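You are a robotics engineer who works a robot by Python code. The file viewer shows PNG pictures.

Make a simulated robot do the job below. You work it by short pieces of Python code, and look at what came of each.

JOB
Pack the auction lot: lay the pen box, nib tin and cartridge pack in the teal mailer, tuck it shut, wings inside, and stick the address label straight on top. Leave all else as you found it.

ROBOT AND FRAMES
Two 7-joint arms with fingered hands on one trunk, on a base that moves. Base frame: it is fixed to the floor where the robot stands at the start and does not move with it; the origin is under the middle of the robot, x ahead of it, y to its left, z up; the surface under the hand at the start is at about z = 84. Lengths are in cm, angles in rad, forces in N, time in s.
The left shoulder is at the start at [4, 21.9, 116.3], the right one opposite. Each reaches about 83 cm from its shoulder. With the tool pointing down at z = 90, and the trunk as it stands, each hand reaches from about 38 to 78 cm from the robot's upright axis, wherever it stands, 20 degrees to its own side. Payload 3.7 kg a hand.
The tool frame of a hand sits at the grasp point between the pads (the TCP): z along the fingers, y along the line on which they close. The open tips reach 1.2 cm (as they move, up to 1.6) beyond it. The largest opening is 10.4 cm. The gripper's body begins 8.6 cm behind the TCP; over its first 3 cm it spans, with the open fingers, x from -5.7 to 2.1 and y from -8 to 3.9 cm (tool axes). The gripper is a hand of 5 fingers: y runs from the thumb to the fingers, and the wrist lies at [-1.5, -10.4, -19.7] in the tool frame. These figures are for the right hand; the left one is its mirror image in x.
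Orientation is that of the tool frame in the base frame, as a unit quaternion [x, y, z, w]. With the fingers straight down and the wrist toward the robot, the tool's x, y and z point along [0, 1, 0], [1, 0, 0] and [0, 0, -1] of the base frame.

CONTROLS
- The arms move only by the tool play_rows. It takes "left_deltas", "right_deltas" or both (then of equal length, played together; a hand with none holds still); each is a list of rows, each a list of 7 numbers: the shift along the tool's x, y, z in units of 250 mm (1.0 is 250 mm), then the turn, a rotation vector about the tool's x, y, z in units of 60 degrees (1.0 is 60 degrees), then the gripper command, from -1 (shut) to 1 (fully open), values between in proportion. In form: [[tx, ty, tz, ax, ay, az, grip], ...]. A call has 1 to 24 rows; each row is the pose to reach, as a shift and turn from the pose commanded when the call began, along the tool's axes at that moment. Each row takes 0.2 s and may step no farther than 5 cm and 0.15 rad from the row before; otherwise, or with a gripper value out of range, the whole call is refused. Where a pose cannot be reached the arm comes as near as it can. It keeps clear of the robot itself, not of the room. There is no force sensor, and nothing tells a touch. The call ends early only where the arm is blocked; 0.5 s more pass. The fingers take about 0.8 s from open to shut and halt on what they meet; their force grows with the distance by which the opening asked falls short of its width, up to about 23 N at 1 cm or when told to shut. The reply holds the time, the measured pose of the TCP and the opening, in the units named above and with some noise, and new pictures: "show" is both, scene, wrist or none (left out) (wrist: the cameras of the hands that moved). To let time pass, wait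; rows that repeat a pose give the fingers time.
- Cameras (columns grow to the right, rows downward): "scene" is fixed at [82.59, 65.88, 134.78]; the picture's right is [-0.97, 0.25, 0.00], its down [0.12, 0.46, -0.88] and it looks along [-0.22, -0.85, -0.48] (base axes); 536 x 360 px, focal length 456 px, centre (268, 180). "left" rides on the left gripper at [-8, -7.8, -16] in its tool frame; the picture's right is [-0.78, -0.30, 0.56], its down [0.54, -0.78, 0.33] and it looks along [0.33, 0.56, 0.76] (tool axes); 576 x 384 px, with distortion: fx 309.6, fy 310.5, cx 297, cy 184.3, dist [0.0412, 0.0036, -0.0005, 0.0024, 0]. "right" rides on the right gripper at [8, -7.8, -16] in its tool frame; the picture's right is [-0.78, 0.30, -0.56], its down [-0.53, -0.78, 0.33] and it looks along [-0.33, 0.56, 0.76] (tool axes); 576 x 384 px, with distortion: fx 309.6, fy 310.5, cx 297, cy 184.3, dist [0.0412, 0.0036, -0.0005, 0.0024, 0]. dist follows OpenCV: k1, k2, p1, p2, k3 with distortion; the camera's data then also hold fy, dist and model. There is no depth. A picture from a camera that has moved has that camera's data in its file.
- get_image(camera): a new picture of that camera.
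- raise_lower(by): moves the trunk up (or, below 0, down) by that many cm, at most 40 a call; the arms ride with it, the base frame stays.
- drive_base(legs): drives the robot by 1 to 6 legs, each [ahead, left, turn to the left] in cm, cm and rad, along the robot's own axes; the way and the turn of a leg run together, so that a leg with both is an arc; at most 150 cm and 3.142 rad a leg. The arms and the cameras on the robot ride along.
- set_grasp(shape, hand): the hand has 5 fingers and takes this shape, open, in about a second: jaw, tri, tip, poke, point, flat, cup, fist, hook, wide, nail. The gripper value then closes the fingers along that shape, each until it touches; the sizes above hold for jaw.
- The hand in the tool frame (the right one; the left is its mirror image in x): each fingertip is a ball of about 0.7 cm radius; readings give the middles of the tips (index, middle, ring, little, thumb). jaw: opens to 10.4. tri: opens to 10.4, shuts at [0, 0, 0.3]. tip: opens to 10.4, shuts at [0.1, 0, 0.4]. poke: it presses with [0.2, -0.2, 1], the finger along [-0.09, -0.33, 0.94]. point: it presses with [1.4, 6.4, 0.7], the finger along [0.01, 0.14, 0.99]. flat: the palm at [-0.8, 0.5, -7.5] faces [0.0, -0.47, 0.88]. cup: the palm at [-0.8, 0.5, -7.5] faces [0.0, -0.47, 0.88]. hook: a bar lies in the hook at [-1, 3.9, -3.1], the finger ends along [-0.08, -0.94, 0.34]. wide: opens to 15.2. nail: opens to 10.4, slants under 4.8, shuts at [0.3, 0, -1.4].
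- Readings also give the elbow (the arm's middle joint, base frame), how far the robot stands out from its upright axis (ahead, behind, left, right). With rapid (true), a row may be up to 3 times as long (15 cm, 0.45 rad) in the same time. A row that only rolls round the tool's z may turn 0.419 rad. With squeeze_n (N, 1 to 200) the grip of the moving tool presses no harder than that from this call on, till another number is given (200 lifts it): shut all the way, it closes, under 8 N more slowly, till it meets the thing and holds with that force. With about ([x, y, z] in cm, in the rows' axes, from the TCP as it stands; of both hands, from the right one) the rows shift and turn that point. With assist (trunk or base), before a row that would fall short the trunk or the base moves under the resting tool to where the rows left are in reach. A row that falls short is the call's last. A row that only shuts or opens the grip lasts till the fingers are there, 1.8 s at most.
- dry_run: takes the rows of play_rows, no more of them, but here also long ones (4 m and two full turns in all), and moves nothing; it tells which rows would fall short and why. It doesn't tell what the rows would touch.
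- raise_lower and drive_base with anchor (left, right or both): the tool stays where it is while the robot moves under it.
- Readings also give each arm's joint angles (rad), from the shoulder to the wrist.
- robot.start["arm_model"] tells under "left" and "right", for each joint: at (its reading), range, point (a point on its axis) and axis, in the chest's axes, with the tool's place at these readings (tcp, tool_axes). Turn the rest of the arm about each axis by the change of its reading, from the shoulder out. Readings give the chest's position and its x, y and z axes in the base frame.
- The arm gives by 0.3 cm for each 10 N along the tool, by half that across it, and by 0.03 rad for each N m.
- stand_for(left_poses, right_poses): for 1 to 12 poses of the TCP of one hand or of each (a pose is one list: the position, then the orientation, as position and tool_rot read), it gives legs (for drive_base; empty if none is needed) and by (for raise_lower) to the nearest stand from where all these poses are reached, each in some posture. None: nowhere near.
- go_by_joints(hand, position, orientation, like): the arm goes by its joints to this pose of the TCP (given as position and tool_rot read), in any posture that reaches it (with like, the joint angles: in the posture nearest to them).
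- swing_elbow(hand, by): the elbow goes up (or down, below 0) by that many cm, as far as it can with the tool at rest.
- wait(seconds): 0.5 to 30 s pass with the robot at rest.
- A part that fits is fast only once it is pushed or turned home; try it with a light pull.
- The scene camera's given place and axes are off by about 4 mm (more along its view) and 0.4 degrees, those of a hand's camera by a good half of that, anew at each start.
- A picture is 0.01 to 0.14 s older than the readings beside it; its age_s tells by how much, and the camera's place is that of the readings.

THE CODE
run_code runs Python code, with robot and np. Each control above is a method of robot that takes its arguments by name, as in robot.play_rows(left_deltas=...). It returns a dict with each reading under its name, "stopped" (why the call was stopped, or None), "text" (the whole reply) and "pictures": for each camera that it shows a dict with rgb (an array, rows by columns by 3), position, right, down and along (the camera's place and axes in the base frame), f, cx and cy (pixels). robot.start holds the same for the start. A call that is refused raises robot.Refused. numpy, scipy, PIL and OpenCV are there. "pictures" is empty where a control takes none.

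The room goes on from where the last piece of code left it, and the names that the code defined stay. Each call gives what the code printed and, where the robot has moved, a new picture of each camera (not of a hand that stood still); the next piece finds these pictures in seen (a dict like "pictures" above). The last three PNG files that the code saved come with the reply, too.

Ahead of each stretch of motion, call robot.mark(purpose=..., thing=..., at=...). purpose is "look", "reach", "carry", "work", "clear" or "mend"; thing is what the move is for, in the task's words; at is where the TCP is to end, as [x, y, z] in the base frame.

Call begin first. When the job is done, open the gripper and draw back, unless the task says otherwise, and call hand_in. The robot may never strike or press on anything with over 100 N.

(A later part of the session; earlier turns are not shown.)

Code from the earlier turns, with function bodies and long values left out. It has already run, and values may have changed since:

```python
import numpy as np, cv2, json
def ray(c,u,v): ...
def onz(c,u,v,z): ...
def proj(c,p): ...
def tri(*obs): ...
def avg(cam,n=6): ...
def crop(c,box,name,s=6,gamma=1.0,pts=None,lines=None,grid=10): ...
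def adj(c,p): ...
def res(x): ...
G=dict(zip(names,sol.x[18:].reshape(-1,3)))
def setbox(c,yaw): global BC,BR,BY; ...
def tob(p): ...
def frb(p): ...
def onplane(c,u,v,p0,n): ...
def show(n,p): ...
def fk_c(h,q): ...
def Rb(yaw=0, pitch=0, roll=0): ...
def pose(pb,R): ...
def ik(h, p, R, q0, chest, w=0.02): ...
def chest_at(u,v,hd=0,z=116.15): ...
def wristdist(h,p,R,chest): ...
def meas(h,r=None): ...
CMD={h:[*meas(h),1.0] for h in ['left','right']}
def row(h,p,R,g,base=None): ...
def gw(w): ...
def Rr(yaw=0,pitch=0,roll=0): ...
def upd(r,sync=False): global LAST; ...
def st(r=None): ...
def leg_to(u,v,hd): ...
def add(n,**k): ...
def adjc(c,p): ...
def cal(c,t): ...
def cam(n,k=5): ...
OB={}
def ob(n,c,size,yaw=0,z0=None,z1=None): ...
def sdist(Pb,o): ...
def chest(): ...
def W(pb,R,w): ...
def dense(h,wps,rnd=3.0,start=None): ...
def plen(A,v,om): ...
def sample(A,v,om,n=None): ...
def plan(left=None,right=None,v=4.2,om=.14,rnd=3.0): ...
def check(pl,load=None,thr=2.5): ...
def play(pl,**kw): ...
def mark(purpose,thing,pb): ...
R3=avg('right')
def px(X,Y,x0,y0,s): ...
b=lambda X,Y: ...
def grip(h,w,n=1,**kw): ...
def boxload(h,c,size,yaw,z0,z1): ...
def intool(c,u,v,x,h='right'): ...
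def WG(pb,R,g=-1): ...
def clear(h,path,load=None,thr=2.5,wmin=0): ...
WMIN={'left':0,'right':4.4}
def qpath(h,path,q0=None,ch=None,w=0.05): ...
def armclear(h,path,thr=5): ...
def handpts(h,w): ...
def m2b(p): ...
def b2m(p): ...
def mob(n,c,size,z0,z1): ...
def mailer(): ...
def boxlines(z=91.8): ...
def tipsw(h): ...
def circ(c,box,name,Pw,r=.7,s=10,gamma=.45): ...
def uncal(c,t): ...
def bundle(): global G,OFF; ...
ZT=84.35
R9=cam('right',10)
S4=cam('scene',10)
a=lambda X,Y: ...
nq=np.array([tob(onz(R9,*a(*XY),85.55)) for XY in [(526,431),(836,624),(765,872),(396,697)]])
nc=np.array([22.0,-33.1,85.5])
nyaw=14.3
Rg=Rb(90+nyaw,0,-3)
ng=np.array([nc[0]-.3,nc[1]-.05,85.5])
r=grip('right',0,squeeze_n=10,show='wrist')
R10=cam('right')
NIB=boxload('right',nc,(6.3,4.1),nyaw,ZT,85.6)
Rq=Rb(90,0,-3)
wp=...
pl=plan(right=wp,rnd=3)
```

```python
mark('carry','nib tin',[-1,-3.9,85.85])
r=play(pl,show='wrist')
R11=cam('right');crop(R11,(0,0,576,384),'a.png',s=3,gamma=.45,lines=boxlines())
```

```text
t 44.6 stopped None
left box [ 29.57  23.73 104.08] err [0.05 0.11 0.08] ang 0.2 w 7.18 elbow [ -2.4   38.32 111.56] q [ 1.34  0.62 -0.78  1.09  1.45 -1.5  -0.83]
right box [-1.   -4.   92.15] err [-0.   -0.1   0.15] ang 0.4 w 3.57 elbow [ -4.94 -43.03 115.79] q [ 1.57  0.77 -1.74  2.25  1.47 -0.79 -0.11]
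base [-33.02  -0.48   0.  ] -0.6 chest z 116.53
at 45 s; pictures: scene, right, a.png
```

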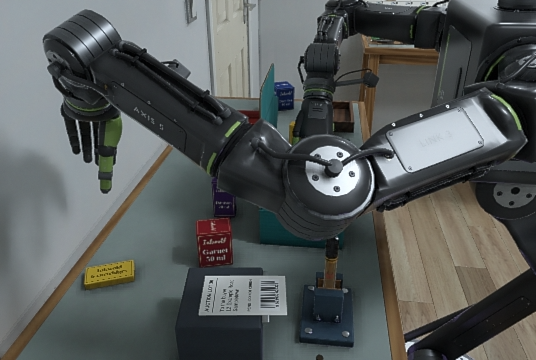

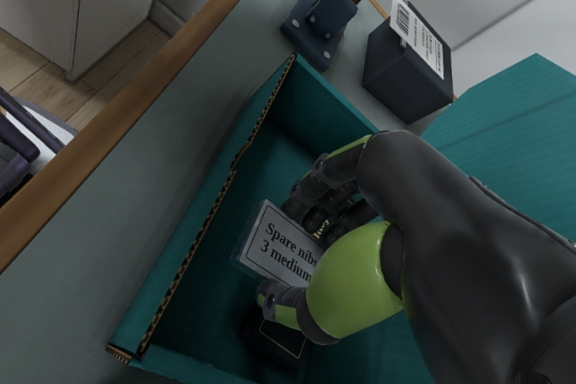

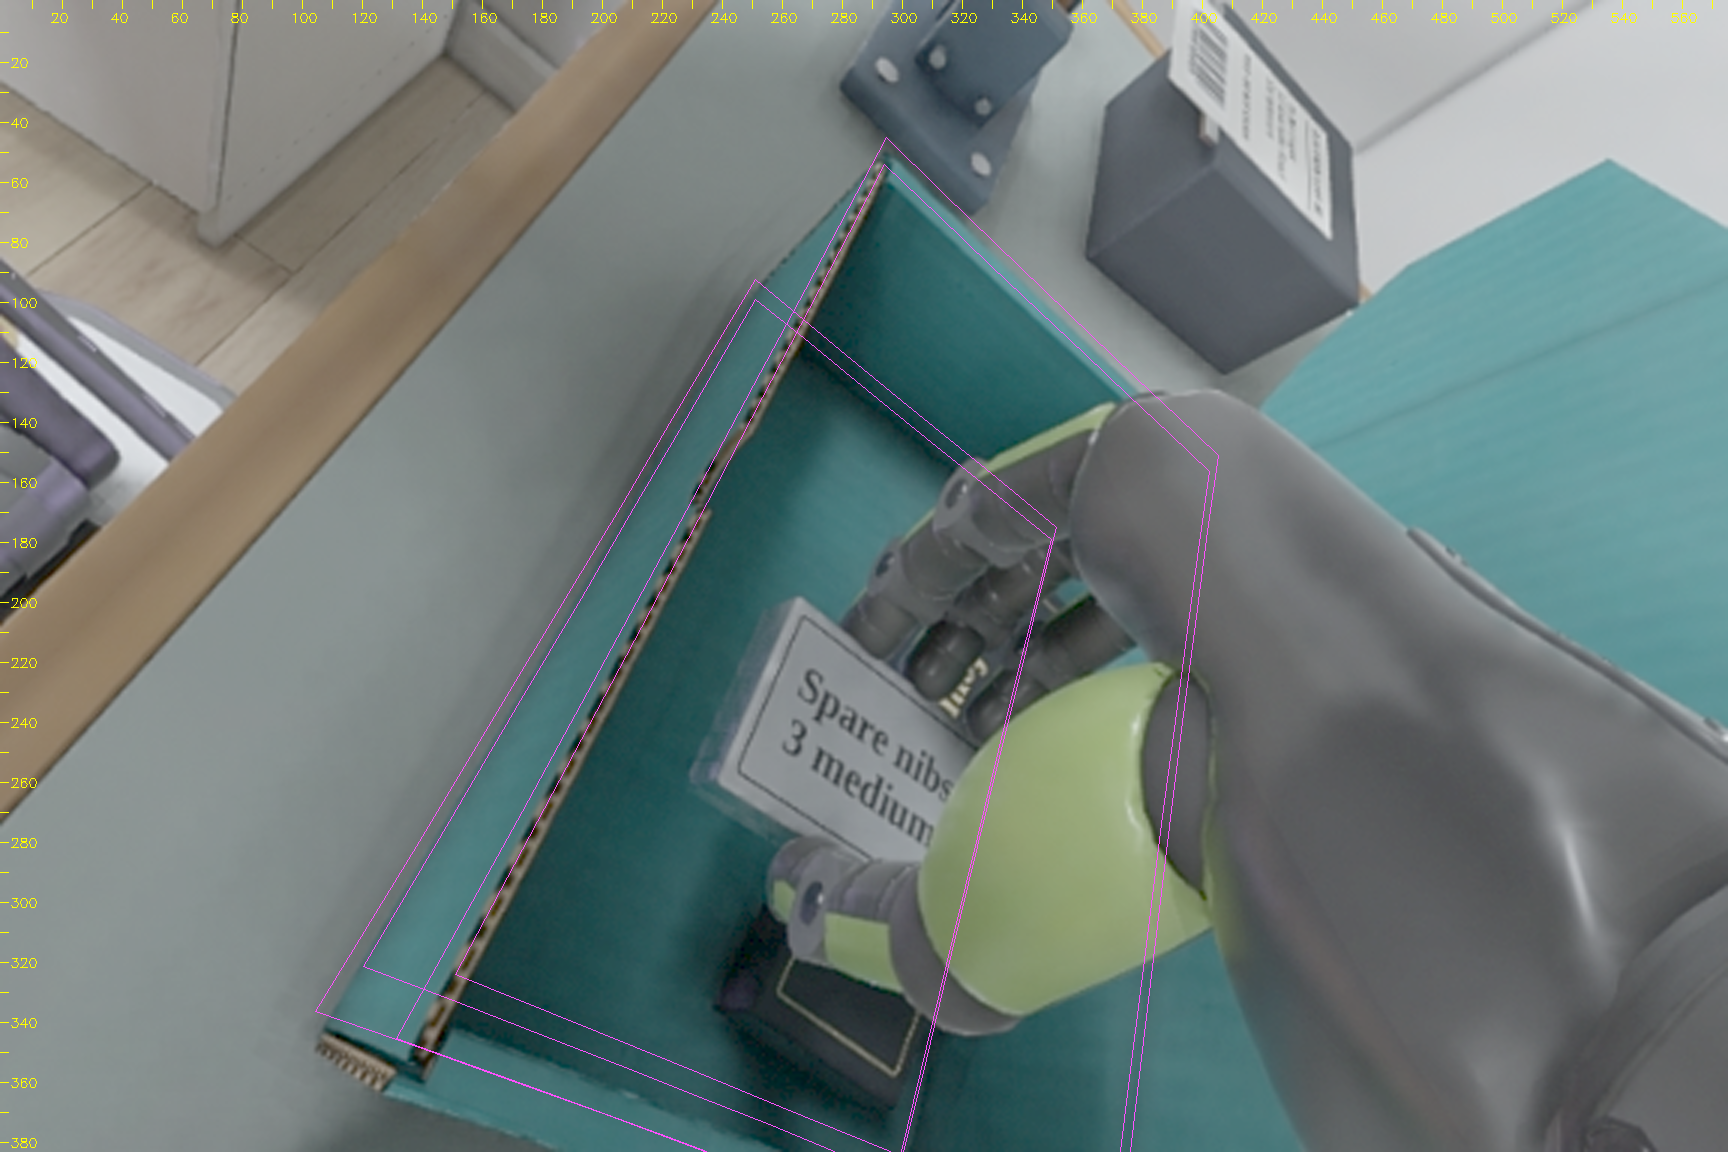

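```python
a=lambda X,Y:px(X,Y,0,0,3)
for n,XY in [('r1',(981,164)),('r2',(887,70)),('lab_fb',(1330,240)),('lab_ff',(1168,78))]: print(n,tob(onz(R11,*a(*XY),G[n][2])),tob(G[n]))
for n,z,L in [('LF',91.85,[(888,152)]),('RF',91.85,[(386,1092)]),('Rin',91.85,[(450,1028),(780,1150)]),('Rout',91.85,[(390,1094),(555,1150)]),('Lout',91.85,[(1130,390)]),('Lin',91.85,[(1110,400)]),('Fin',91.85,[(710,512),(440,1050),(887,175)]),('pen',86.7,[(778,990),(896,1074)])]:
    print(n,[tob(onz(R11,*a(*XY),z)) for XY in L])
```

```text
r1 [-1.42 23.65 85.85] [-1.49 24.02 85.85]
r2 [-6.63 23.57 85.83] [-6.77 23.89 85.83]
lab_fb [13.45 29.59 91.89] [13.59 30.26 91.89]
lab_ff [ 2.21 27.93 91.75] [ 2.21 28.6  91.75]
LF [array([-6.39, 11.1 , 91.85])]
RF [array([ -6.15, -12.23,  91.85])]
Rin [array([ -5.8 , -11.32,  91.85]), array([  0.12, -11.21,  91.85])]
Rout [array([ -6.09, -12.24,  91.85]), array([ -3.57, -12.22,  91.85])]
Lout [array([ 3.95, 10.95, 91.85])]
Lin [array([ 3.26,  9.88, 91.85])]
Fin [array([-6.05, -1.74, 91.85]), array([ -5.77, -11.6 ,  91.85]), array([-6.12, 10.33, 91.85])]
pen [array([ 2.01, -8.21, 86.7 ]), array([ 5.94, -8.73, 86.7 ])]
at 45 s; pictures: none, as the robot has not moved
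```

```python
MP=np.array([1.05,-0.15,0.6]);mailer();ob('penbox',(5.05,-.3),(4.7,16.4),-7.5,84.6,86.7)
pl=plan(right=[WG([-1.9,-4.0,89.5],Rq),WG([-1.9,-4.0,85.85],Rq)],v=2.4,rnd=1.2);check(pl,{'right':NIB})
mark('carry','nib tin',[-1.9,-4,85.85])
play(pl)
mark('clear','nib tin',[-2,-4,95])
r=grip('right',5.0,show='wrist');print(r['right_fingertips'])
```

```text
rows 5
right clear {'sideR': (1.1, 4), 'load-front': (1.3, 4), 'load-penbox': (0.4, 4), 'table': (0.5, 4), 'front': (1.9, 4), 'penbox': (-0.2, 4), 'load-table': (0.4, 4)}
every row is in reach
right 
t 46.0 stopped None
left box [ 29.53  23.74 104.09] err [0.01 0.13 0.09] ang 0.2 w 7.18 elbow [ -2.4   38.32 111.56] q [ 1.34  0.62 -0.78  1.09  1.45 -1.5  -0.84]
right box [-1.8  -4.05 86.03] err [ 0.1  -0.05  0.18] ang 0.3 w 3.59 elbow [ -5.1  -42.59 112.02] q [ 1.42  0.75 -1.82  2.23  1.25 -0.72 -0.07]
base [-33.02  -0.48   0.  ] -0.6 chest z 116.29
t 47.2 stopped None
left box [ 29.56  23.74 104.08] err [0.04 0.12 0.08] ang 0.2 w 7.18 elbow [ -2.4   38.32 111.56] q [ 1.34  0.62 -0.78  1.09  1.45 -1.5  -0.83]
right box [-1.91 -4.02 85.82] err [-0.01 -0.02 -0.03] ang 0.3 w 4.96 elbow [ -5.22 -42.71 112.11] q [ 1.42  0.75 -1.82  2.23  1.25 -0.72 -0.07]
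base [-33.02  -0.48   0.  ] -0.6 chest z 116.28
[[0.58, 3.17, 0.39], [-1.11, 3.15, 0.46], [-2.76, 3.28, 0.05], [-4.22, 3.47, -1.24], [-0.02, -3.34, 0.35]]
at 47 s; pictures: scene, right
```

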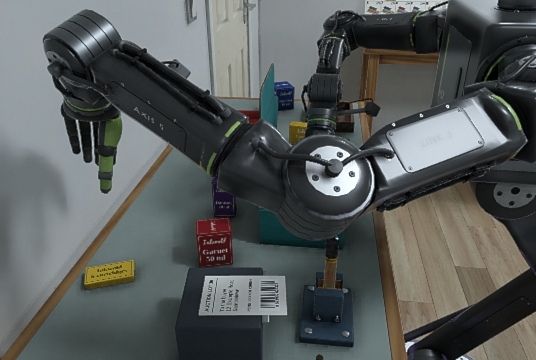

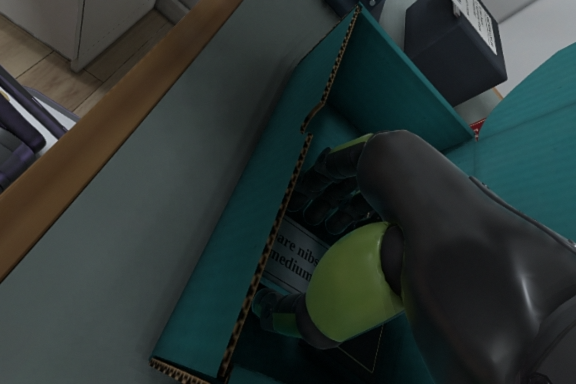

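```python
cc=tob(np.mean([G[k] for k in ['c1','c2','c3','c4']],0));cd=(G['c1']-G['c2']+G['c4']-G['c3'])@BR;cyaw=np.degrees(np.arctan2(cd[1],cd[0]));print(cc,cyaw)
ce=np.array([np.cos(np.radians(cyaw)),np.sin(np.radians(cyaw)),0])
cg=np.array([cc[0],cc[1],85.55])-ce*0.7;Rc=Rb(cyaw-90,0,6)
ob('nibin',(-1.6,-4.2),(6.3,4.1),0,84.6,85.9)
pl=plan(right=[W([-2,-4,94.5],Rq,5),W([-1.5,-14,98],Rb(90),4),W([0,-24,100],Rb(88),3)],left=[W(cg+[0,0,4.5],Rc,6.3)],rnd=3)
check(pl);armclear('right',pl['right']);armclear('left',pl['left']+[W(cg,Rc,6)])
print(robot.dry_run(left_deltas=[row('left',*pl['left'][-1]),row('left',*W(cg,Rc,6))])['text'])
```

```text
[31.94 24.21 85.61] 24.410041993633346
rows 9
left clear {}
right clear {'table': (2.4, 0), 'front': (2.1, 0), 'sideR': (1.4, 0), 'penbox': (1.4, 0), 'nibin': (1.1, 0)}
every row is in reach
left 
right arm {'wingR': (4.6, 0)} ikerr 0.0 elbow end [-21.38 -53.15 117.13] q [ 1.66  1.38 -1.55  2.15  2.11 -1.2  -0.85]
left arm {'pen': (1.2, 9)} ikerr 0.0 elbow end [ -2.76  35.65 104.6 ] q [ 1.1   0.51 -0.81  0.83  1.44 -1.22 -1.12]
every row is in reach
left fingertips at the last pose, as now bent (base frame): [[91.6, -2.0, 85.1], [93.2, -2.0, 85.3], [94.8, -2.0, 85.9], [96.2, -2.1, 87.4], [91.9, 6.5, 85.3]]
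at 47 s; pictures: scene
```

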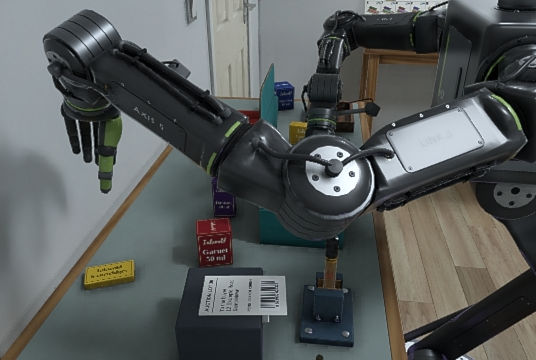

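```python
mark('reach','cartridge pack',cg)
r=upd(robot.swing_elbow(hand='left',by=7));st()
armclear('left',pl['left']+[W(cg,Rc,6)])
r=play(pl,show='wrist')
L5=cam('left');crop(L5,(200,150,460,384),'a.png',s=5,gamma=.6,pts=[G[k] for k in ['c1','c2','c3','c4']])
armclear('left',[W(cg,Rc,6)])
```

```text
t 48.7 stopped None
left box [ 29.56  23.76 104.1 ] err [0.05 0.15 0.1 ] ang 0.2 w 7.18 elbow [ -3.77  40.96 118.33] q [ 1.65  0.73 -1.44  1.09  1.91 -1.22 -0.87]
right box [-1.91 -4.01 85.84] err [-0.01 -0.01 -0.01] ang 0.3 w 4.96 elbow [ -5.03 -43.09 112.38] q [ 1.44  0.75 -1.82  2.23  1.26 -0.72 -0.07]
base [-33.02  -0.48   0.  ] -0.6 chest z 116.06
left arm {} ikerr 0.0 elbow end [ -2.21  37.56 109.68] q [ 1.32  0.6  -1.43  0.82  1.96 -1.01 -1.15]
t 51.5 stopped None
left box [31.19 24.04 90.02] err [-0.11  0.12 -0.03] ang 0.5 w 6.39 elbow [ -2.67  38.72 111.84] q [ 1.39  0.65 -1.42  0.91  1.92 -1.06 -1.07]
right box [  0.14 -24.08  99.82] err [ 0.14 -0.08 -0.18] ang 0.2 w 3.12 elbow [-21.29 -52.81 117.35] q [ 1.64  1.38 -1.53  2.15  2.11 -1.2  -0.84]
base [-33.02  -0.48   0.  ] -0.6 chest z 116.42
left arm {} ikerr 0.0 elbow end [ -2.22  37.46 109.67] q [ 1.31  0.6  -1.41  0.81  1.94 -1.01 -1.16]
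at 52 s; pictures: scene, right, left, a.png
```

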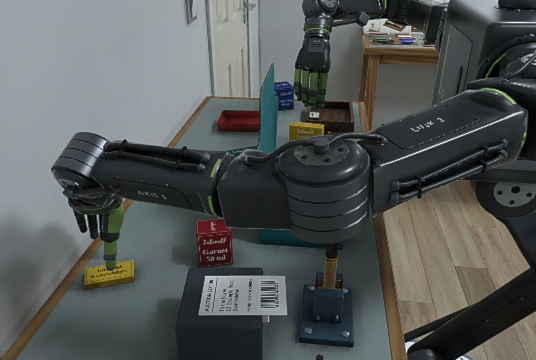

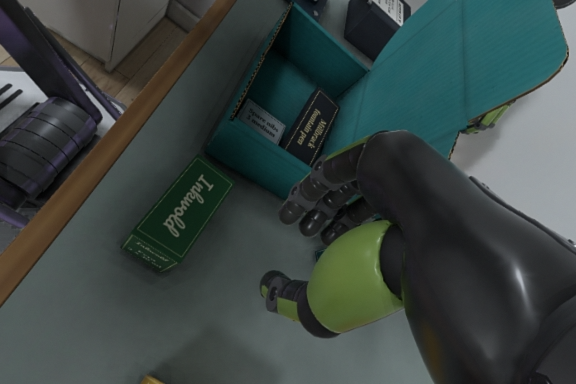

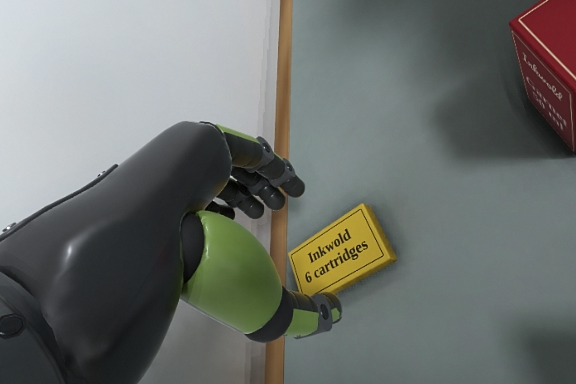

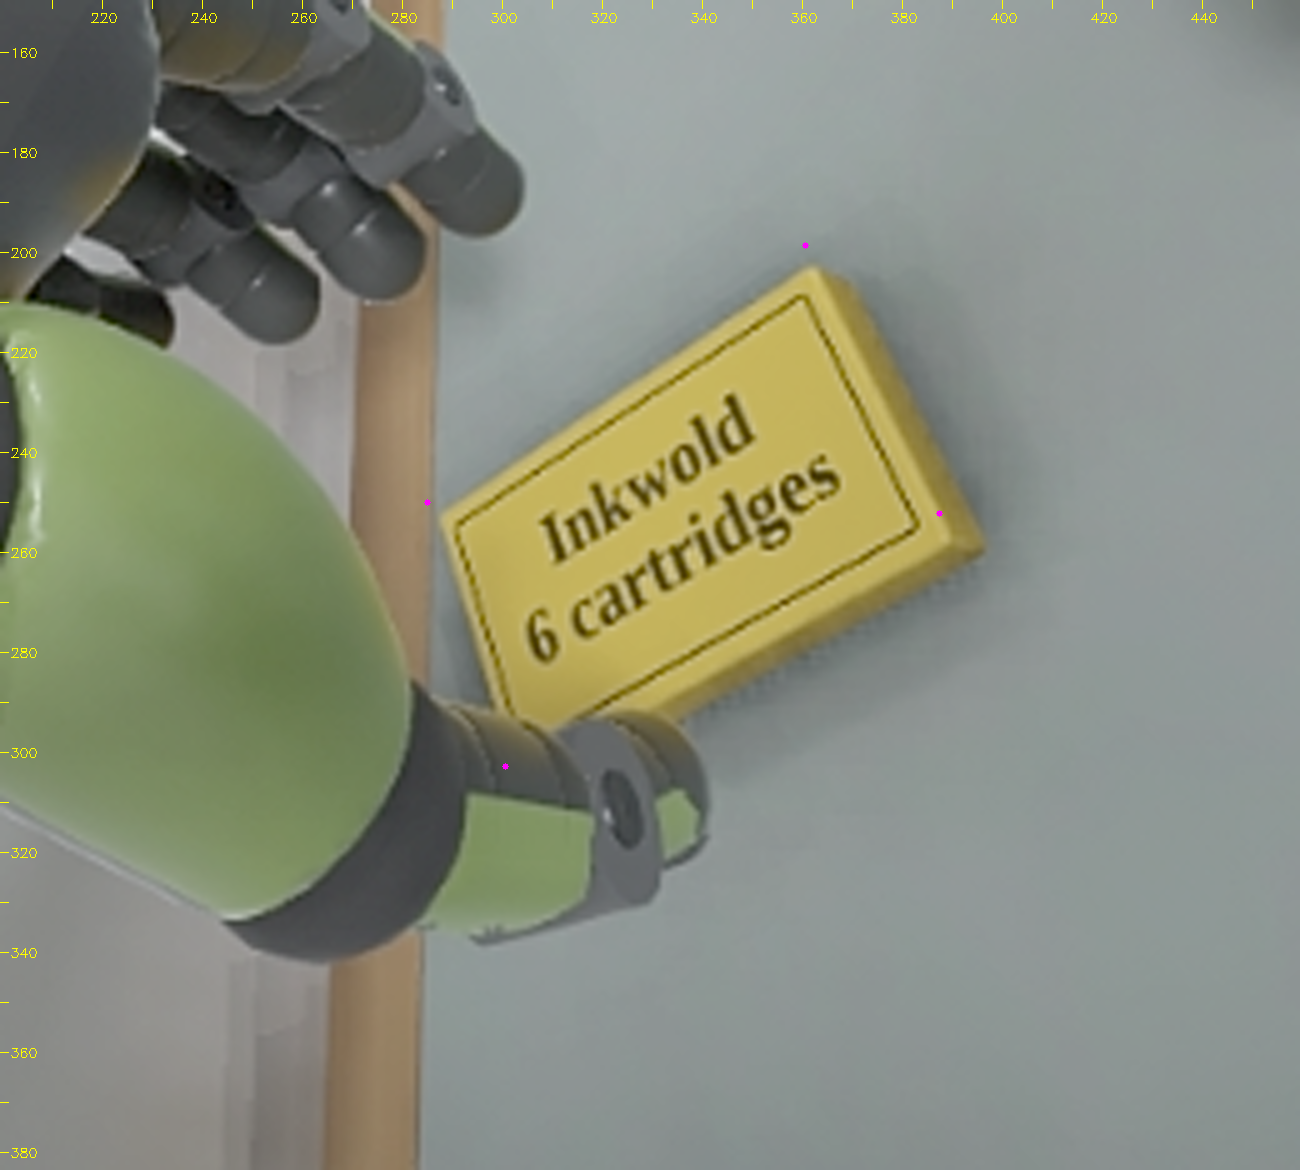

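```python
a=lambda X,Y:px(X,Y,200,150,5)
cq=np.array([tob(onz(L5,*a(*XY),85.6)) for XY in [(438,515),(815,262),(951,545)]]);print(cq)
cc=(cq[0]+cq[2])/2;cyaw=np.degrees(np.arctan2(*(cq[0]-cq[1])[[1,0]]));print(cc,cyaw)
ce=np.array([np.cos(np.radians(cyaw)),np.sin(np.radians(cyaw)),0])
cg=np.array([cc[0],cc[1]-.1,85.52])-ce*0.5;Rc=Rb(cyaw-90,0,4)
pl=plan(left=[W(cg,Rc,6.2)],v=2.2);check(pl)
play(pl)
r=grip('left',0,squeeze_n=10,show='wrist');print(r['left_fingertips'])
L6=cam('left');crop(L6,(200,150,420,370),'a.png',s=5,gamma=.6)
```

```text
[[36.14 24.06 85.6 ]
 [29.1  20.93 85.6 ]
 [27.4  24.93 85.6 ]]
[31.77 24.5  85.6 ] 23.964555899287376
rows 5
left clear {'table': (0.2, 4)}
every row is in reach
left 
t 52.9 stopped None
left box [31.18 24.28 85.6 ] err [-0.14  0.09  0.08] ang 0.0 w 6.3 elbow [ -2.03  37.1  109.91] q [ 1.3   0.59 -1.38  0.77  1.95 -1.06 -1.18]
right box [  0.14 -24.1   99.81] err [ 0.14 -0.1  -0.19] ang 0.2 w 3.12 elbow [-21.29 -52.81 117.35] q [ 1.64  1.38 -1.53  2.15  2.11 -1.2  -0.84]
base [-33.02  -0.48   0.  ] -0.6 chest z 116.42
t 54.4 stopped None
left box [31.21 24.33 85.74] err [-0.11  0.13  0.22] ang 0.3 w 3.8 elbow [ -2.02  36.97 109.47] q [ 1.3   0.59 -1.38  0.77  1.95 -1.06 -1.18]
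right box [  0.13 -24.09  99.82] err [ 0.13 -0.09 -0.18] ang 0.2 w 3.12 elbow [-21.29 -52.81 117.35] q [ 1.64  1.38 -1.53  2.15  2.11 -1.2  -0.84]
base [-33.02  -0.48   0.  ] -0.6 chest z 116.42
[[-0.62, 2.58, 0.37], [1.1, 2.52, 0.37], [2.78, 2.21, -0.07], [4.24, 2.19, -1.2], [-0.11, -2.93, 0.33]]
at 54 s; pictures: scene, left, a.png
```

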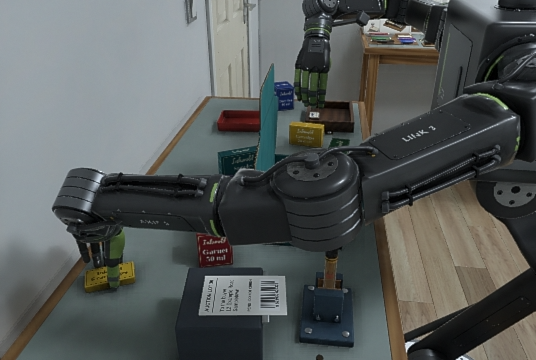

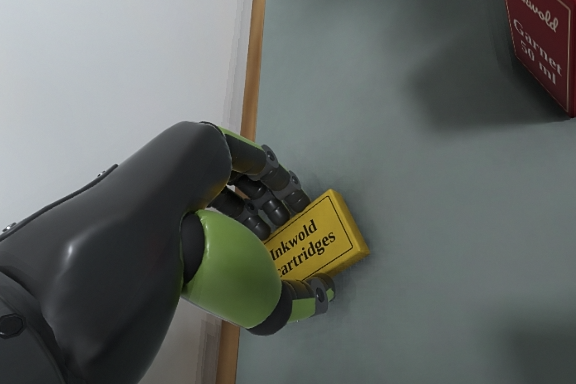

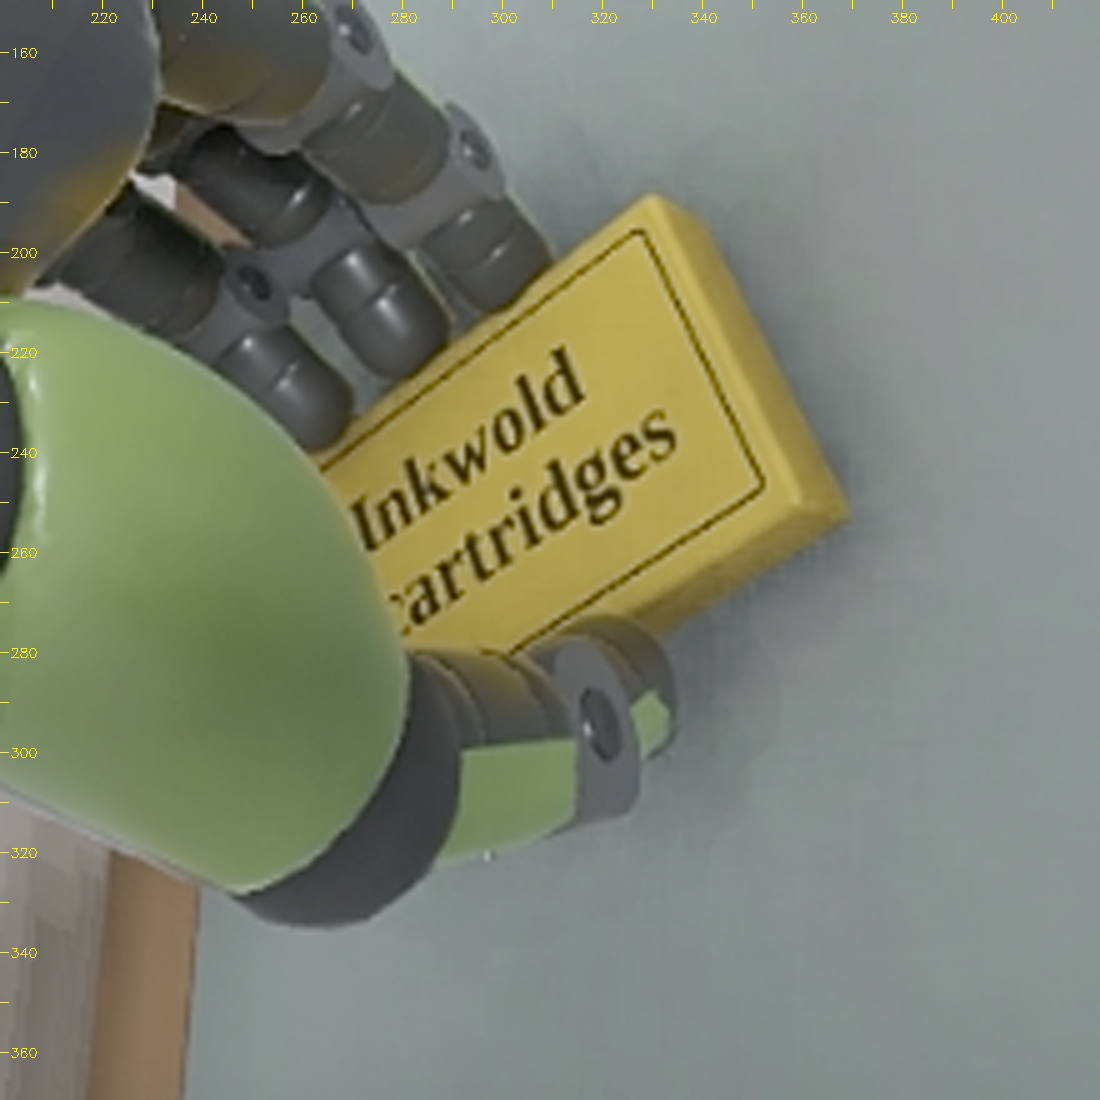

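```python
a=lambda X,Y:px(X,Y,200,150,5)
c2,c3=[tob(onz(L6,*a(*XY),85.65)) for XY in [(655,193),(797,502)]];print(c2,c3)
cyaw=np.degrees(np.arctan2(*(c3-c2)[[1,0]]))-90;ce=np.array([np.cos(np.radians(cyaw)),np.sin(np.radians(cyaw)),0]);cc=(c2+c3)/2+ce*3.88;print(cc,cyaw)
CART=boxload('left',cc,(7.8,4.3),cyaw,ZT,85.65);WMIN['left']=3.9;print(CART.mean(0))
R12=cam('right');crop(R12,(190,0,390,210),'a.png',s=6,gamma=.5,lines=boxlines())
Rd=Rb(-90,0,4)
wp=[WG(cg+[-.6,0,6],Rc),WG([22,25.5,100],Rb(-75,0,4)),WG([3,25.5,102.5],Rb(-90,0,2)),WG([-1.2,18,102],Rb(-90,0,2)),WG([-1.4,6,97],Rd),WG([-1.4,4.2,92],Rd)]
pl=plan(left=wp,rnd=3);check(pl,{'left':CART});armclear('left',pl['left']+[WG([-1.4,4.2,85.9],Rd)])
```

```text
[29.15 21.39 85.65] [27.38 25.25 85.65]
[31.79 24.93 85.65] 24.56709118524553
[ 0.72 -0.32  0.79  0.  ]
rows 17
left clear {'table': (2.2, 0), 'load-table': (1.9, 0), 'load-front': (1.7, 16), 'sideL': (2.2, 16)}
every row is in reach
left 
left arm {'lid': (4.8, 17), 'wingL': (3.9, 17), 'pen': (2.5, 17)} ikerr 0.0 elbow end [ -7.07  43.25 108.67] q [ 1.23  0.83 -1.6   2.24  1.25 -0.84 -0.17]
at 54 s; pictures: scene, a.png
```

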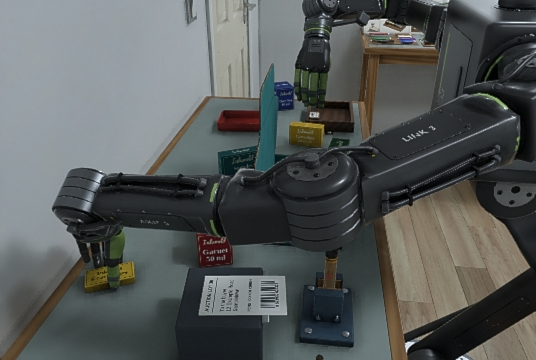

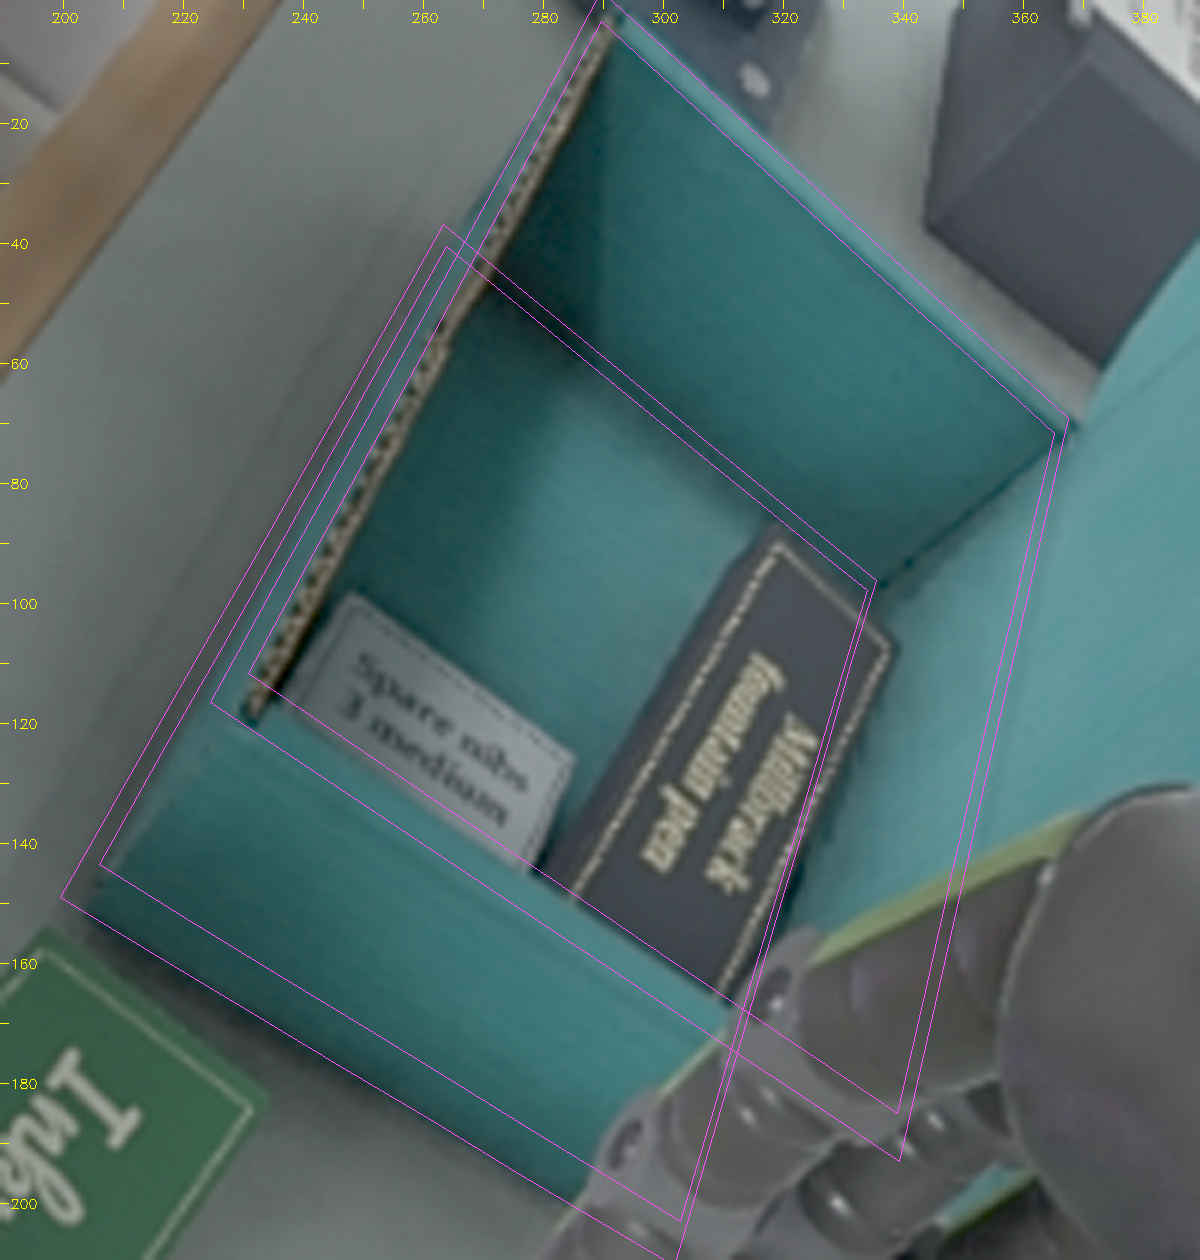

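```python
a=lambda X,Y:px(X,Y,190,0,6)
for n,z,L in [('tin',85.9,[(349,590),(577,756)]),('pen',86.7,[(779,543),(572,898),(890,655)]),('Fin',91.85,[(262,710),(615,30)]),('Lout',91.85,[(660,45),(1080,425)])]:
    print(n,[tob(onz(R12,*a(*XY),z)) for XY in L])
mark('carry','cartridge pack',[-1.4,4.2,85.9])
r=play(pl,show='wrist')
armclear('left',[WG([-1.4,4.2,85.9],Rd)])
L7=cam('left');crop(L7,(0,0,576,384),'a.png',s=3,gamma=.5,lines=boxlines())
```

```text
tin [array([-4.53, -2.41, 85.9 ]), array([ 1.63, -2.41, 85.9 ])]
pen [array([ 4.22,  7.01, 86.7 ]), array([ 2.47, -6.63, 86.7 ]), array([ 8.26,  6.33, 86.7 ])]
Fin [array([ -5.56, -11.42,  91.85]), array([-5.91, 10.5 , 91.85])]
Lout [array([-4.89, 11.31, 91.85]), array([ 8.81, 11.58, 91.85])]
t 58.3 stopped None
left box [-1.82  4.22 91.83] err [-0.42  0.02 -0.17] ang 0.5 w 3.47 elbow [ -6.72  43.55 112.62] q [ 1.4   0.84 -1.57  2.31  1.41 -0.91 -0.12]
right box [  0.11 -24.13  99.8 ] err [ 0.11 -0.13 -0.2 ] ang 0.2 w 3.12 elbow [-21.42 -53.06 117.36] q [ 1.7   1.38 -1.59  2.15  2.12 -1.19 -0.85]
base [-33.02  -0.48   0.  ] -0.6 chest z 116.26
left arm {'lid': (4.8, 0), 'wingL': (3.9, 0), 'pen': (2.8, 0)} ikerr 0.0 elbow end [ -6.9   43.19 109.45] q [ 1.27  0.83 -1.65  2.23  1.26 -0.82 -0.17]
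at 58 s; pictures: scene, left, a.png
```

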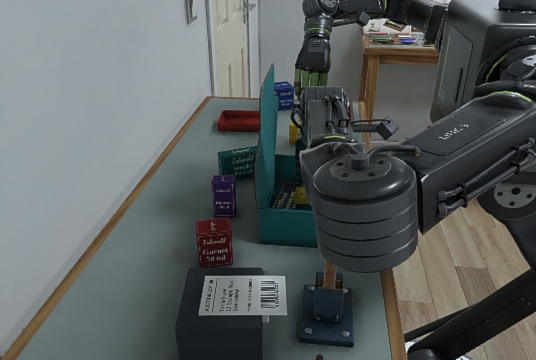

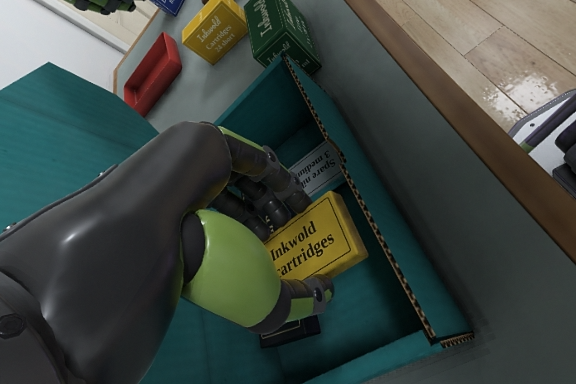

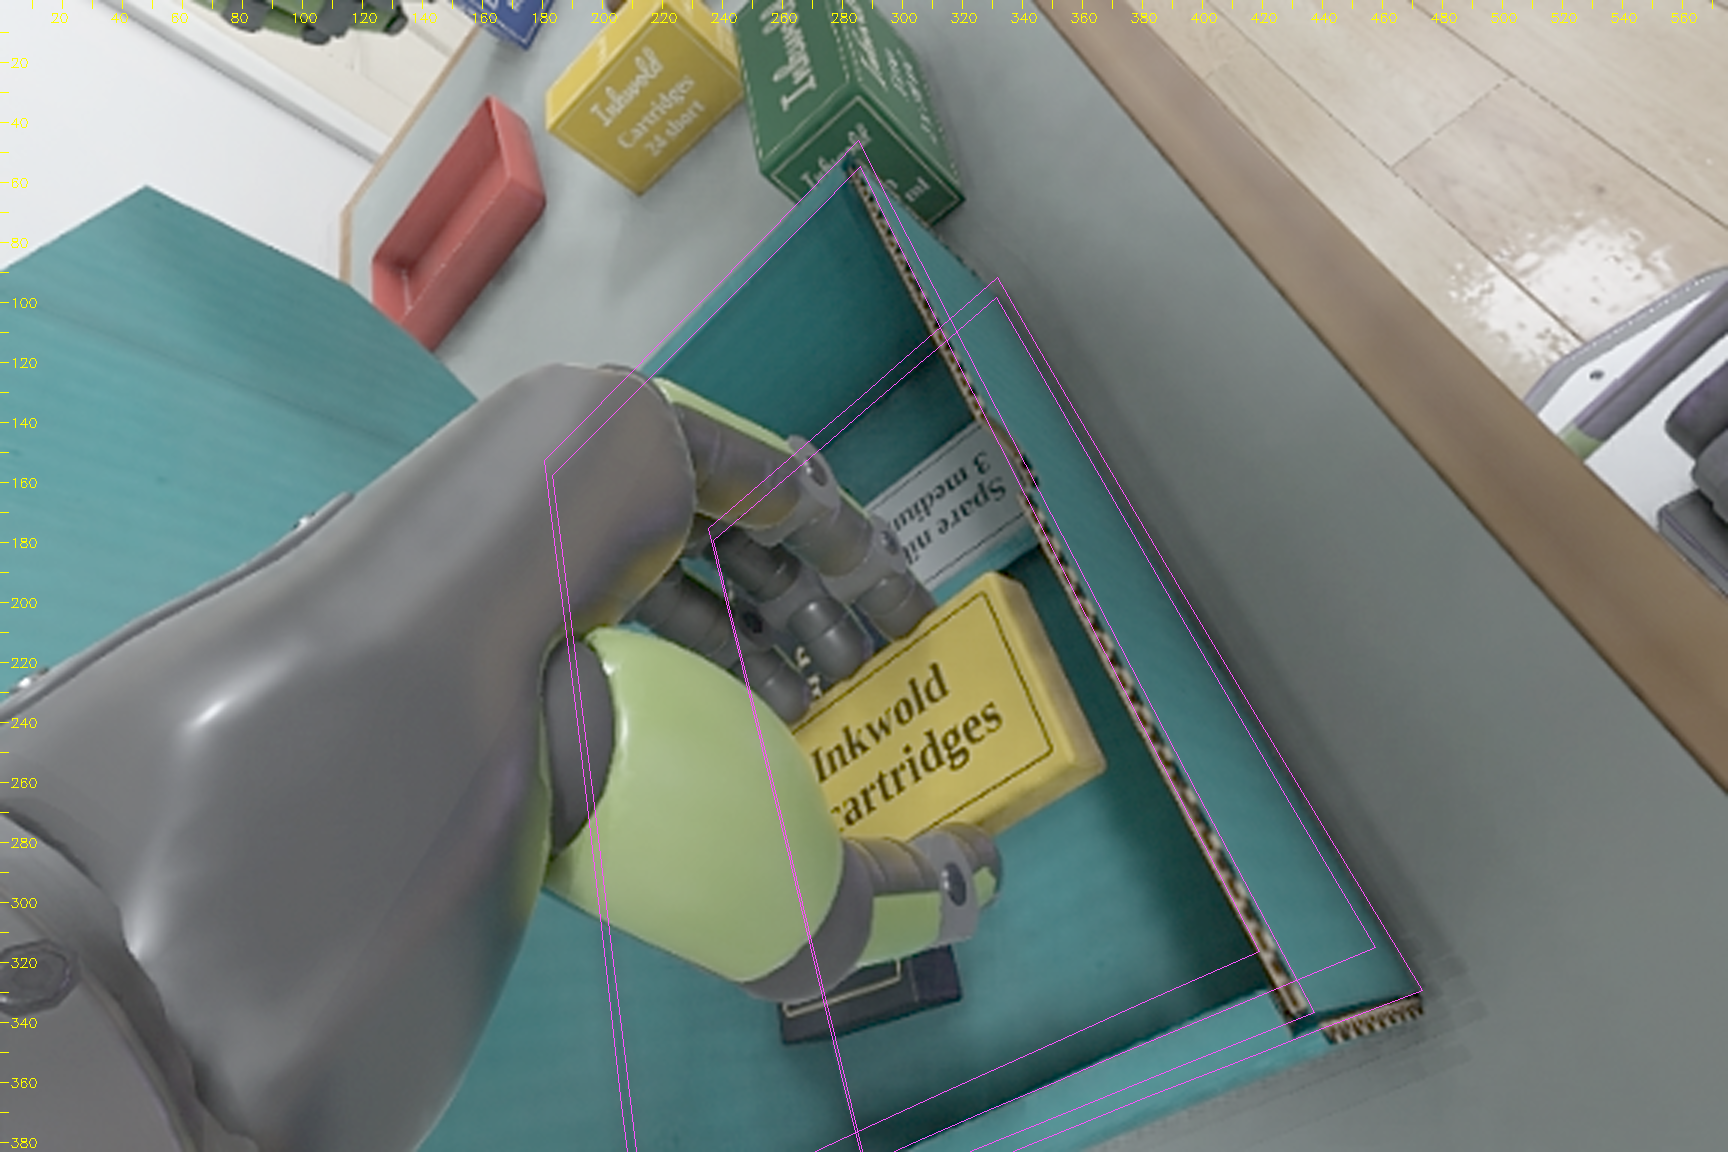

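```python
MP=np.array([1.25,-0.15,0.6]);mailer()
pl=plan(left=[WG([-1.55,4.0,89.5],Rd),WG([-1.55,4.0,85.95],Rd)],v=2.4,rnd=1.2);check(pl,{'left':CART})
play(pl)
mark('clear','cartridge pack',[-1.5,4,95])
r=grip('left',5.2,show='wrist');print(r['left_fingertips'])
R13=cam('right');crop(R13,(190,0,390,210),'a.png',s=5,gamma=.5,lines=boxlines())
```

```text
rows 5
left clear {'sideL': (0.8, 4), 'load-front': (1.3, 1), 'load-penbox': (-0.1, 4), 'table': (0.6, 4), 'front': (2.0, 4), 'penbox': (0.0, 4), 'load-table': (0.3, 4), 'nibin': (2.3, 4)}
every row is in reach
left 
t 59.6 stopped None
left box [-1.72  4.16 86.07] err [-0.17  0.16  0.12] ang 0.2 w 3.61 elbow [ -6.65  43.18 109.64] q [ 1.28  0.83 -1.66  2.26  1.24 -0.82 -0.14]
right box [  0.1  -24.13  99.79] err [ 0.1  -0.13 -0.21] ang 0.2 w 3.12 elbow [-21.42 -53.06 117.36] q [ 1.7   1.38 -1.59  2.15  2.12 -1.19 -0.85]
base [-33.02  -0.48   0.  ] -0.6 chest z 116.27
t 60.9 stopped None
left box [-1.81  3.99 85.94] err [-0.26 -0.01 -0.01] ang 0.4 w 5.28 elbow [ -6.6   43.25 109.66] q [ 1.28  0.83 -1.66  2.26  1.24 -0.82 -0.13]
right box [  0.11 -24.12  99.79] err [ 0.11 -0.12 -0.21] ang 0.2 w 3.12 elbow [-21.42 -53.06 117.36] q [ 1.7   1.38 -1.59  2.15  2.12 -1.19 -0.85]
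base [-33.02  -0.48   0.  ] -0.6 chest z 116.27
[[-0.56, 3.44, 0.37], [1.17, 3.37, 0.41], [2.77, 3.45, 0.02], [4.29, 3.54, -1.16], [-0.07, -3.38, 0.28]]
at 61 s; pictures: scene, left, a.png
```

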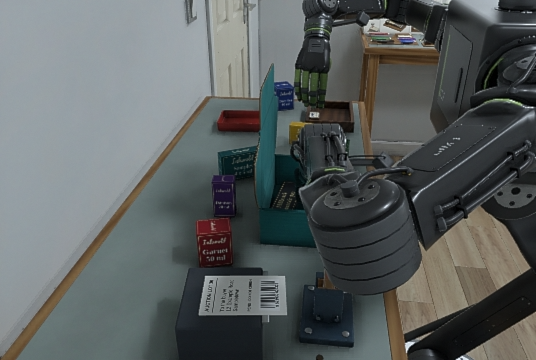

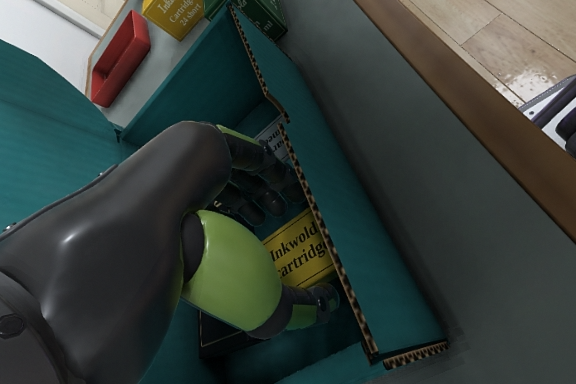

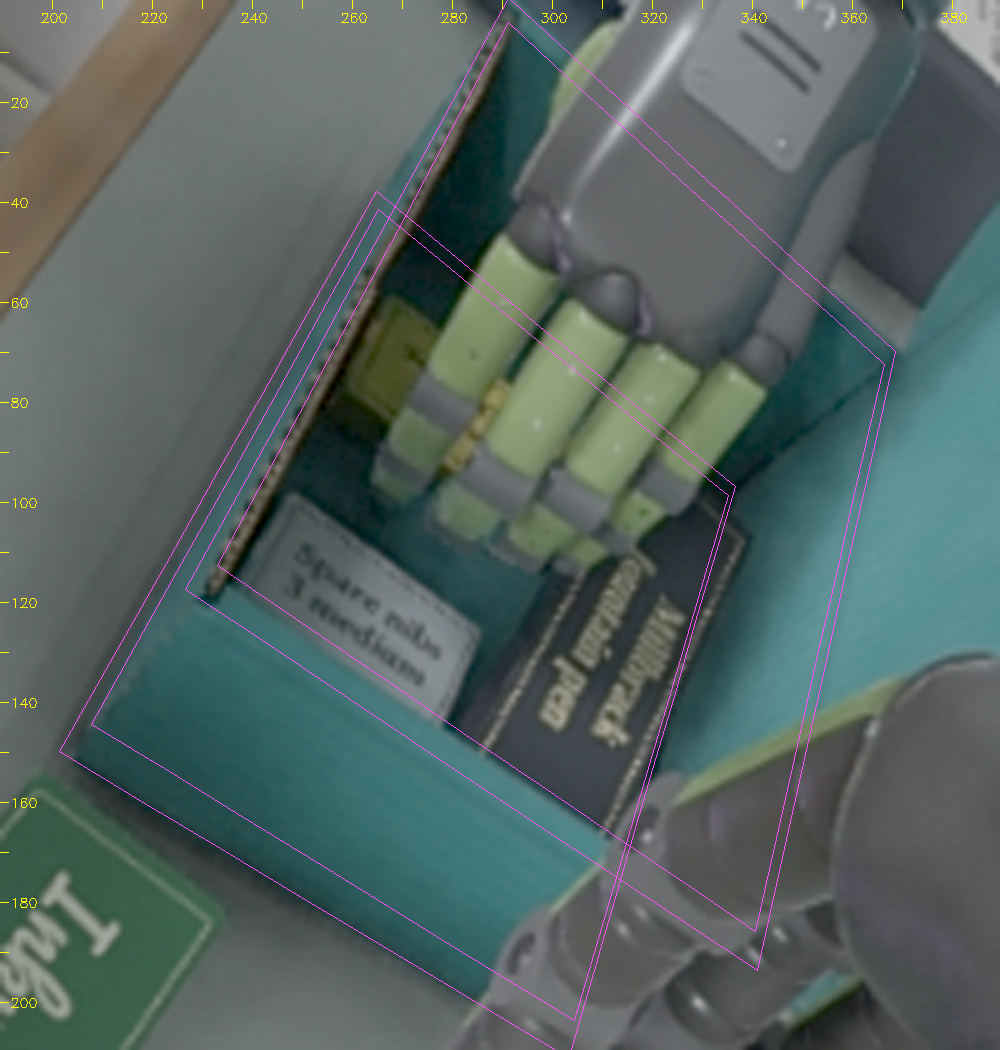

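```python
WMIN={'left':0,'right':0}
pl=plan(left=[W([-1.6,4,94.5],Rd,5.2),W([-1,9,99.5],Rb(-88),5.5),W([-0.5,14,101.5],Rb(-85),5.5)],rnd=3)
check(pl);armclear('left',pl['left'])
mark('clear','cartridge pack',[-0.5,14,101.5])
play(pl)
mark('reach','mailer wings',[-0.5,14,101.5])
lg=leg_to(-50,1.5,0);print(lg)
r=upd(robot.drive_base(legs=[lg],anchor='both'));print(r['text'][:200]);st()
```

```text
rows 7
left clear {'front': (2.2, 0), 'sideL': (1.0, 0), 'penbox': (1.4, 0)}
every row is in reach
left 
left arm {'wingL': (4.5, 0), 'pen': (4.5, 0)} ikerr 0.0 elbow end [-14.42  49.62 116.64] q [ 1.56  1.16 -1.37  2.26  1.94 -1.12 -0.41]
t 62.6 stopped None
left box [ -0.73  14.07 101.6 ] err [-0.23  0.07  0.1 ] ang 0.3 w 5.41 elbow [-14.62  49.95 116.88] q [ 1.58  1.18 -1.39  2.28  1.95 -1.11 -0.41]
right box [  0.11 -24.07  99.8 ] err [ 0.11 -0.07 -0.2 ] ang 0.2 w 3.12 elbow [-21.42 -53.06 117.36] q [ 1.7   1.38 -1.59  2.15  2.12 -1.19 -0.85]
base [-33.02  -0.48   0.  ] -0.6 chest z 116.39
[-16.989668174682702, 1.8870049991283424, 0.01081025979728717]
time: 66.6
left_position: [58.53, 5.15, 101.61]
left_tool_rot: [0.988, -0.156, -0.002, 0.0]
left_grip_width: 5.41
left_shape: jaw
left_fingertips: [[-0.56, 3.44, 0.37], [1.13, 3.41, 0.36], [2.65, 3.52
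t 66.6 stopped None
left box [ -0.87  13.82 101.61] err [-0.37 -0.18  0.11] ang 0.3 w 5.41 elbow [-22.    43.87 116.63] q [ 1.55  0.77 -1.39  1.57  1.98 -1.24 -0.72]
right box [ -0.18 -24.21  99.94] err [-0.18 -0.21 -0.06] ang 0.3 w 3.12 elbow [-26.48 -45.39 117.69] q [ 1.63  0.97 -1.55  1.42  2.17 -1.35 -1.13]
base [-49.85   1.25   0.  ] -0.1 chest z 116.46
at 67 s; pictures: scene, left
```

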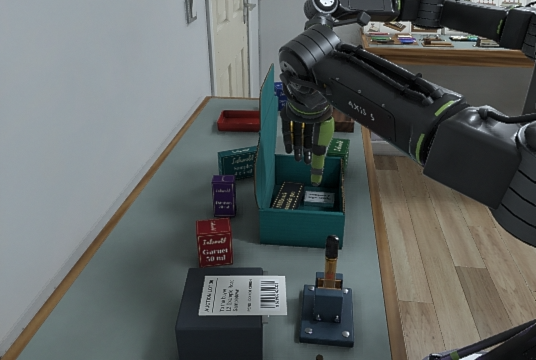

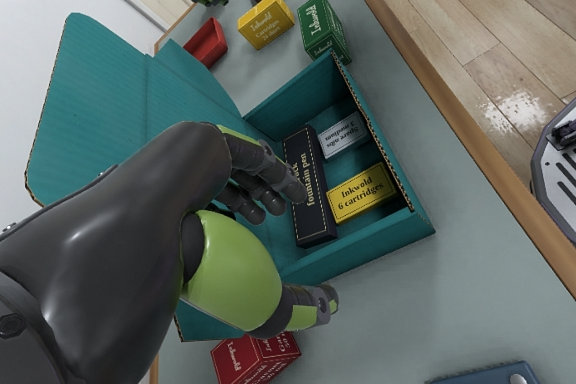

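```python
for h in CMD: CMD[h][0],CMD[h][1]=meas(h)
HU,HZ,LL,WV,TL=7.35,91.95,14.65,10.5,6.3
def lidfr(th):
    t=np.radians(th);return np.array([HU,0,HZ]),np.array([-np.cos(t),0,np.sin(t)]),np.array([np.sin(t),0,np.cos(t)])  # origin, along, outer normal
def wingpt(th,ph,s,h,d):
    o,e,n=lidfr(th);f=np.radians(ph);return o+e*h+np.array([0,s*(WV+d*np.cos(f)),0])-n*d*np.sin(f)
def tuckpt(th,ph,v,d):
    o,e,n=lidfr(th);f=np.radians(ph);return o+e*(LL+d*np.cos(f))-n*d*np.sin(f)+[0,v,0]
WO=[(0.3,0),(1.6,2.0),(3.6,4.2),(6.35,6.2),(11.65,6.2),(13.85,0)]
TO=[(10,0),(10,3.8),(9.4,5.4),(7.6,6.3),(-7.6,6.3),(-9.4,5.4),(-10,3.8),(-10,0)]
def model(th,wl,wr,tk,box=True):
    o,e,n=lidfr(th);pl=[[o+[0,WV,0],o+[0,WV,0]+e*LL,o+[0,-WV,0]+e*LL,o+[0,-WV,0],o+[0,WV,0]]]
    pl+=[[wingpt(th,p,s,*x) for x in WO] for s,p in [(1,wl),(-1,wr)]]+[[tuckpt(th,tk,*x) for x in TO]]
    Ls=[(frb(m2b(a)),frb(m2b(b))) for P in pl for a,b in zip(P[:-1],P[1:])]
    if box:
        b=boxlines();Ls+=b[:8]+b[12:]
    return Ls
def look(th,wl,wr,tk,boxes=None,gamma=.55):
    global SC,LC,RC
    SC,LC,RC=cam('scene'),cam('left'),cam('right');M=model(th,wl,wr,tk)
    crop(SC,(220,50,400,260),'a.png',s=5,gamma=gamma,lines=M)
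    for c,n in [(LC,'b.png'),(RC,'c.png')]:
        Mv=[l for l in M if min((l[0]-c['position'])@c['along'],(l[1]-c['position'])@c['along'])>2]
        crop(c,(0,0,576,384),n,s=3,gamma=gamma,lines=Mv)
look(90,0,0,0)
```

```text
at 67 s; pictures: a.png, b.png, c.png
```

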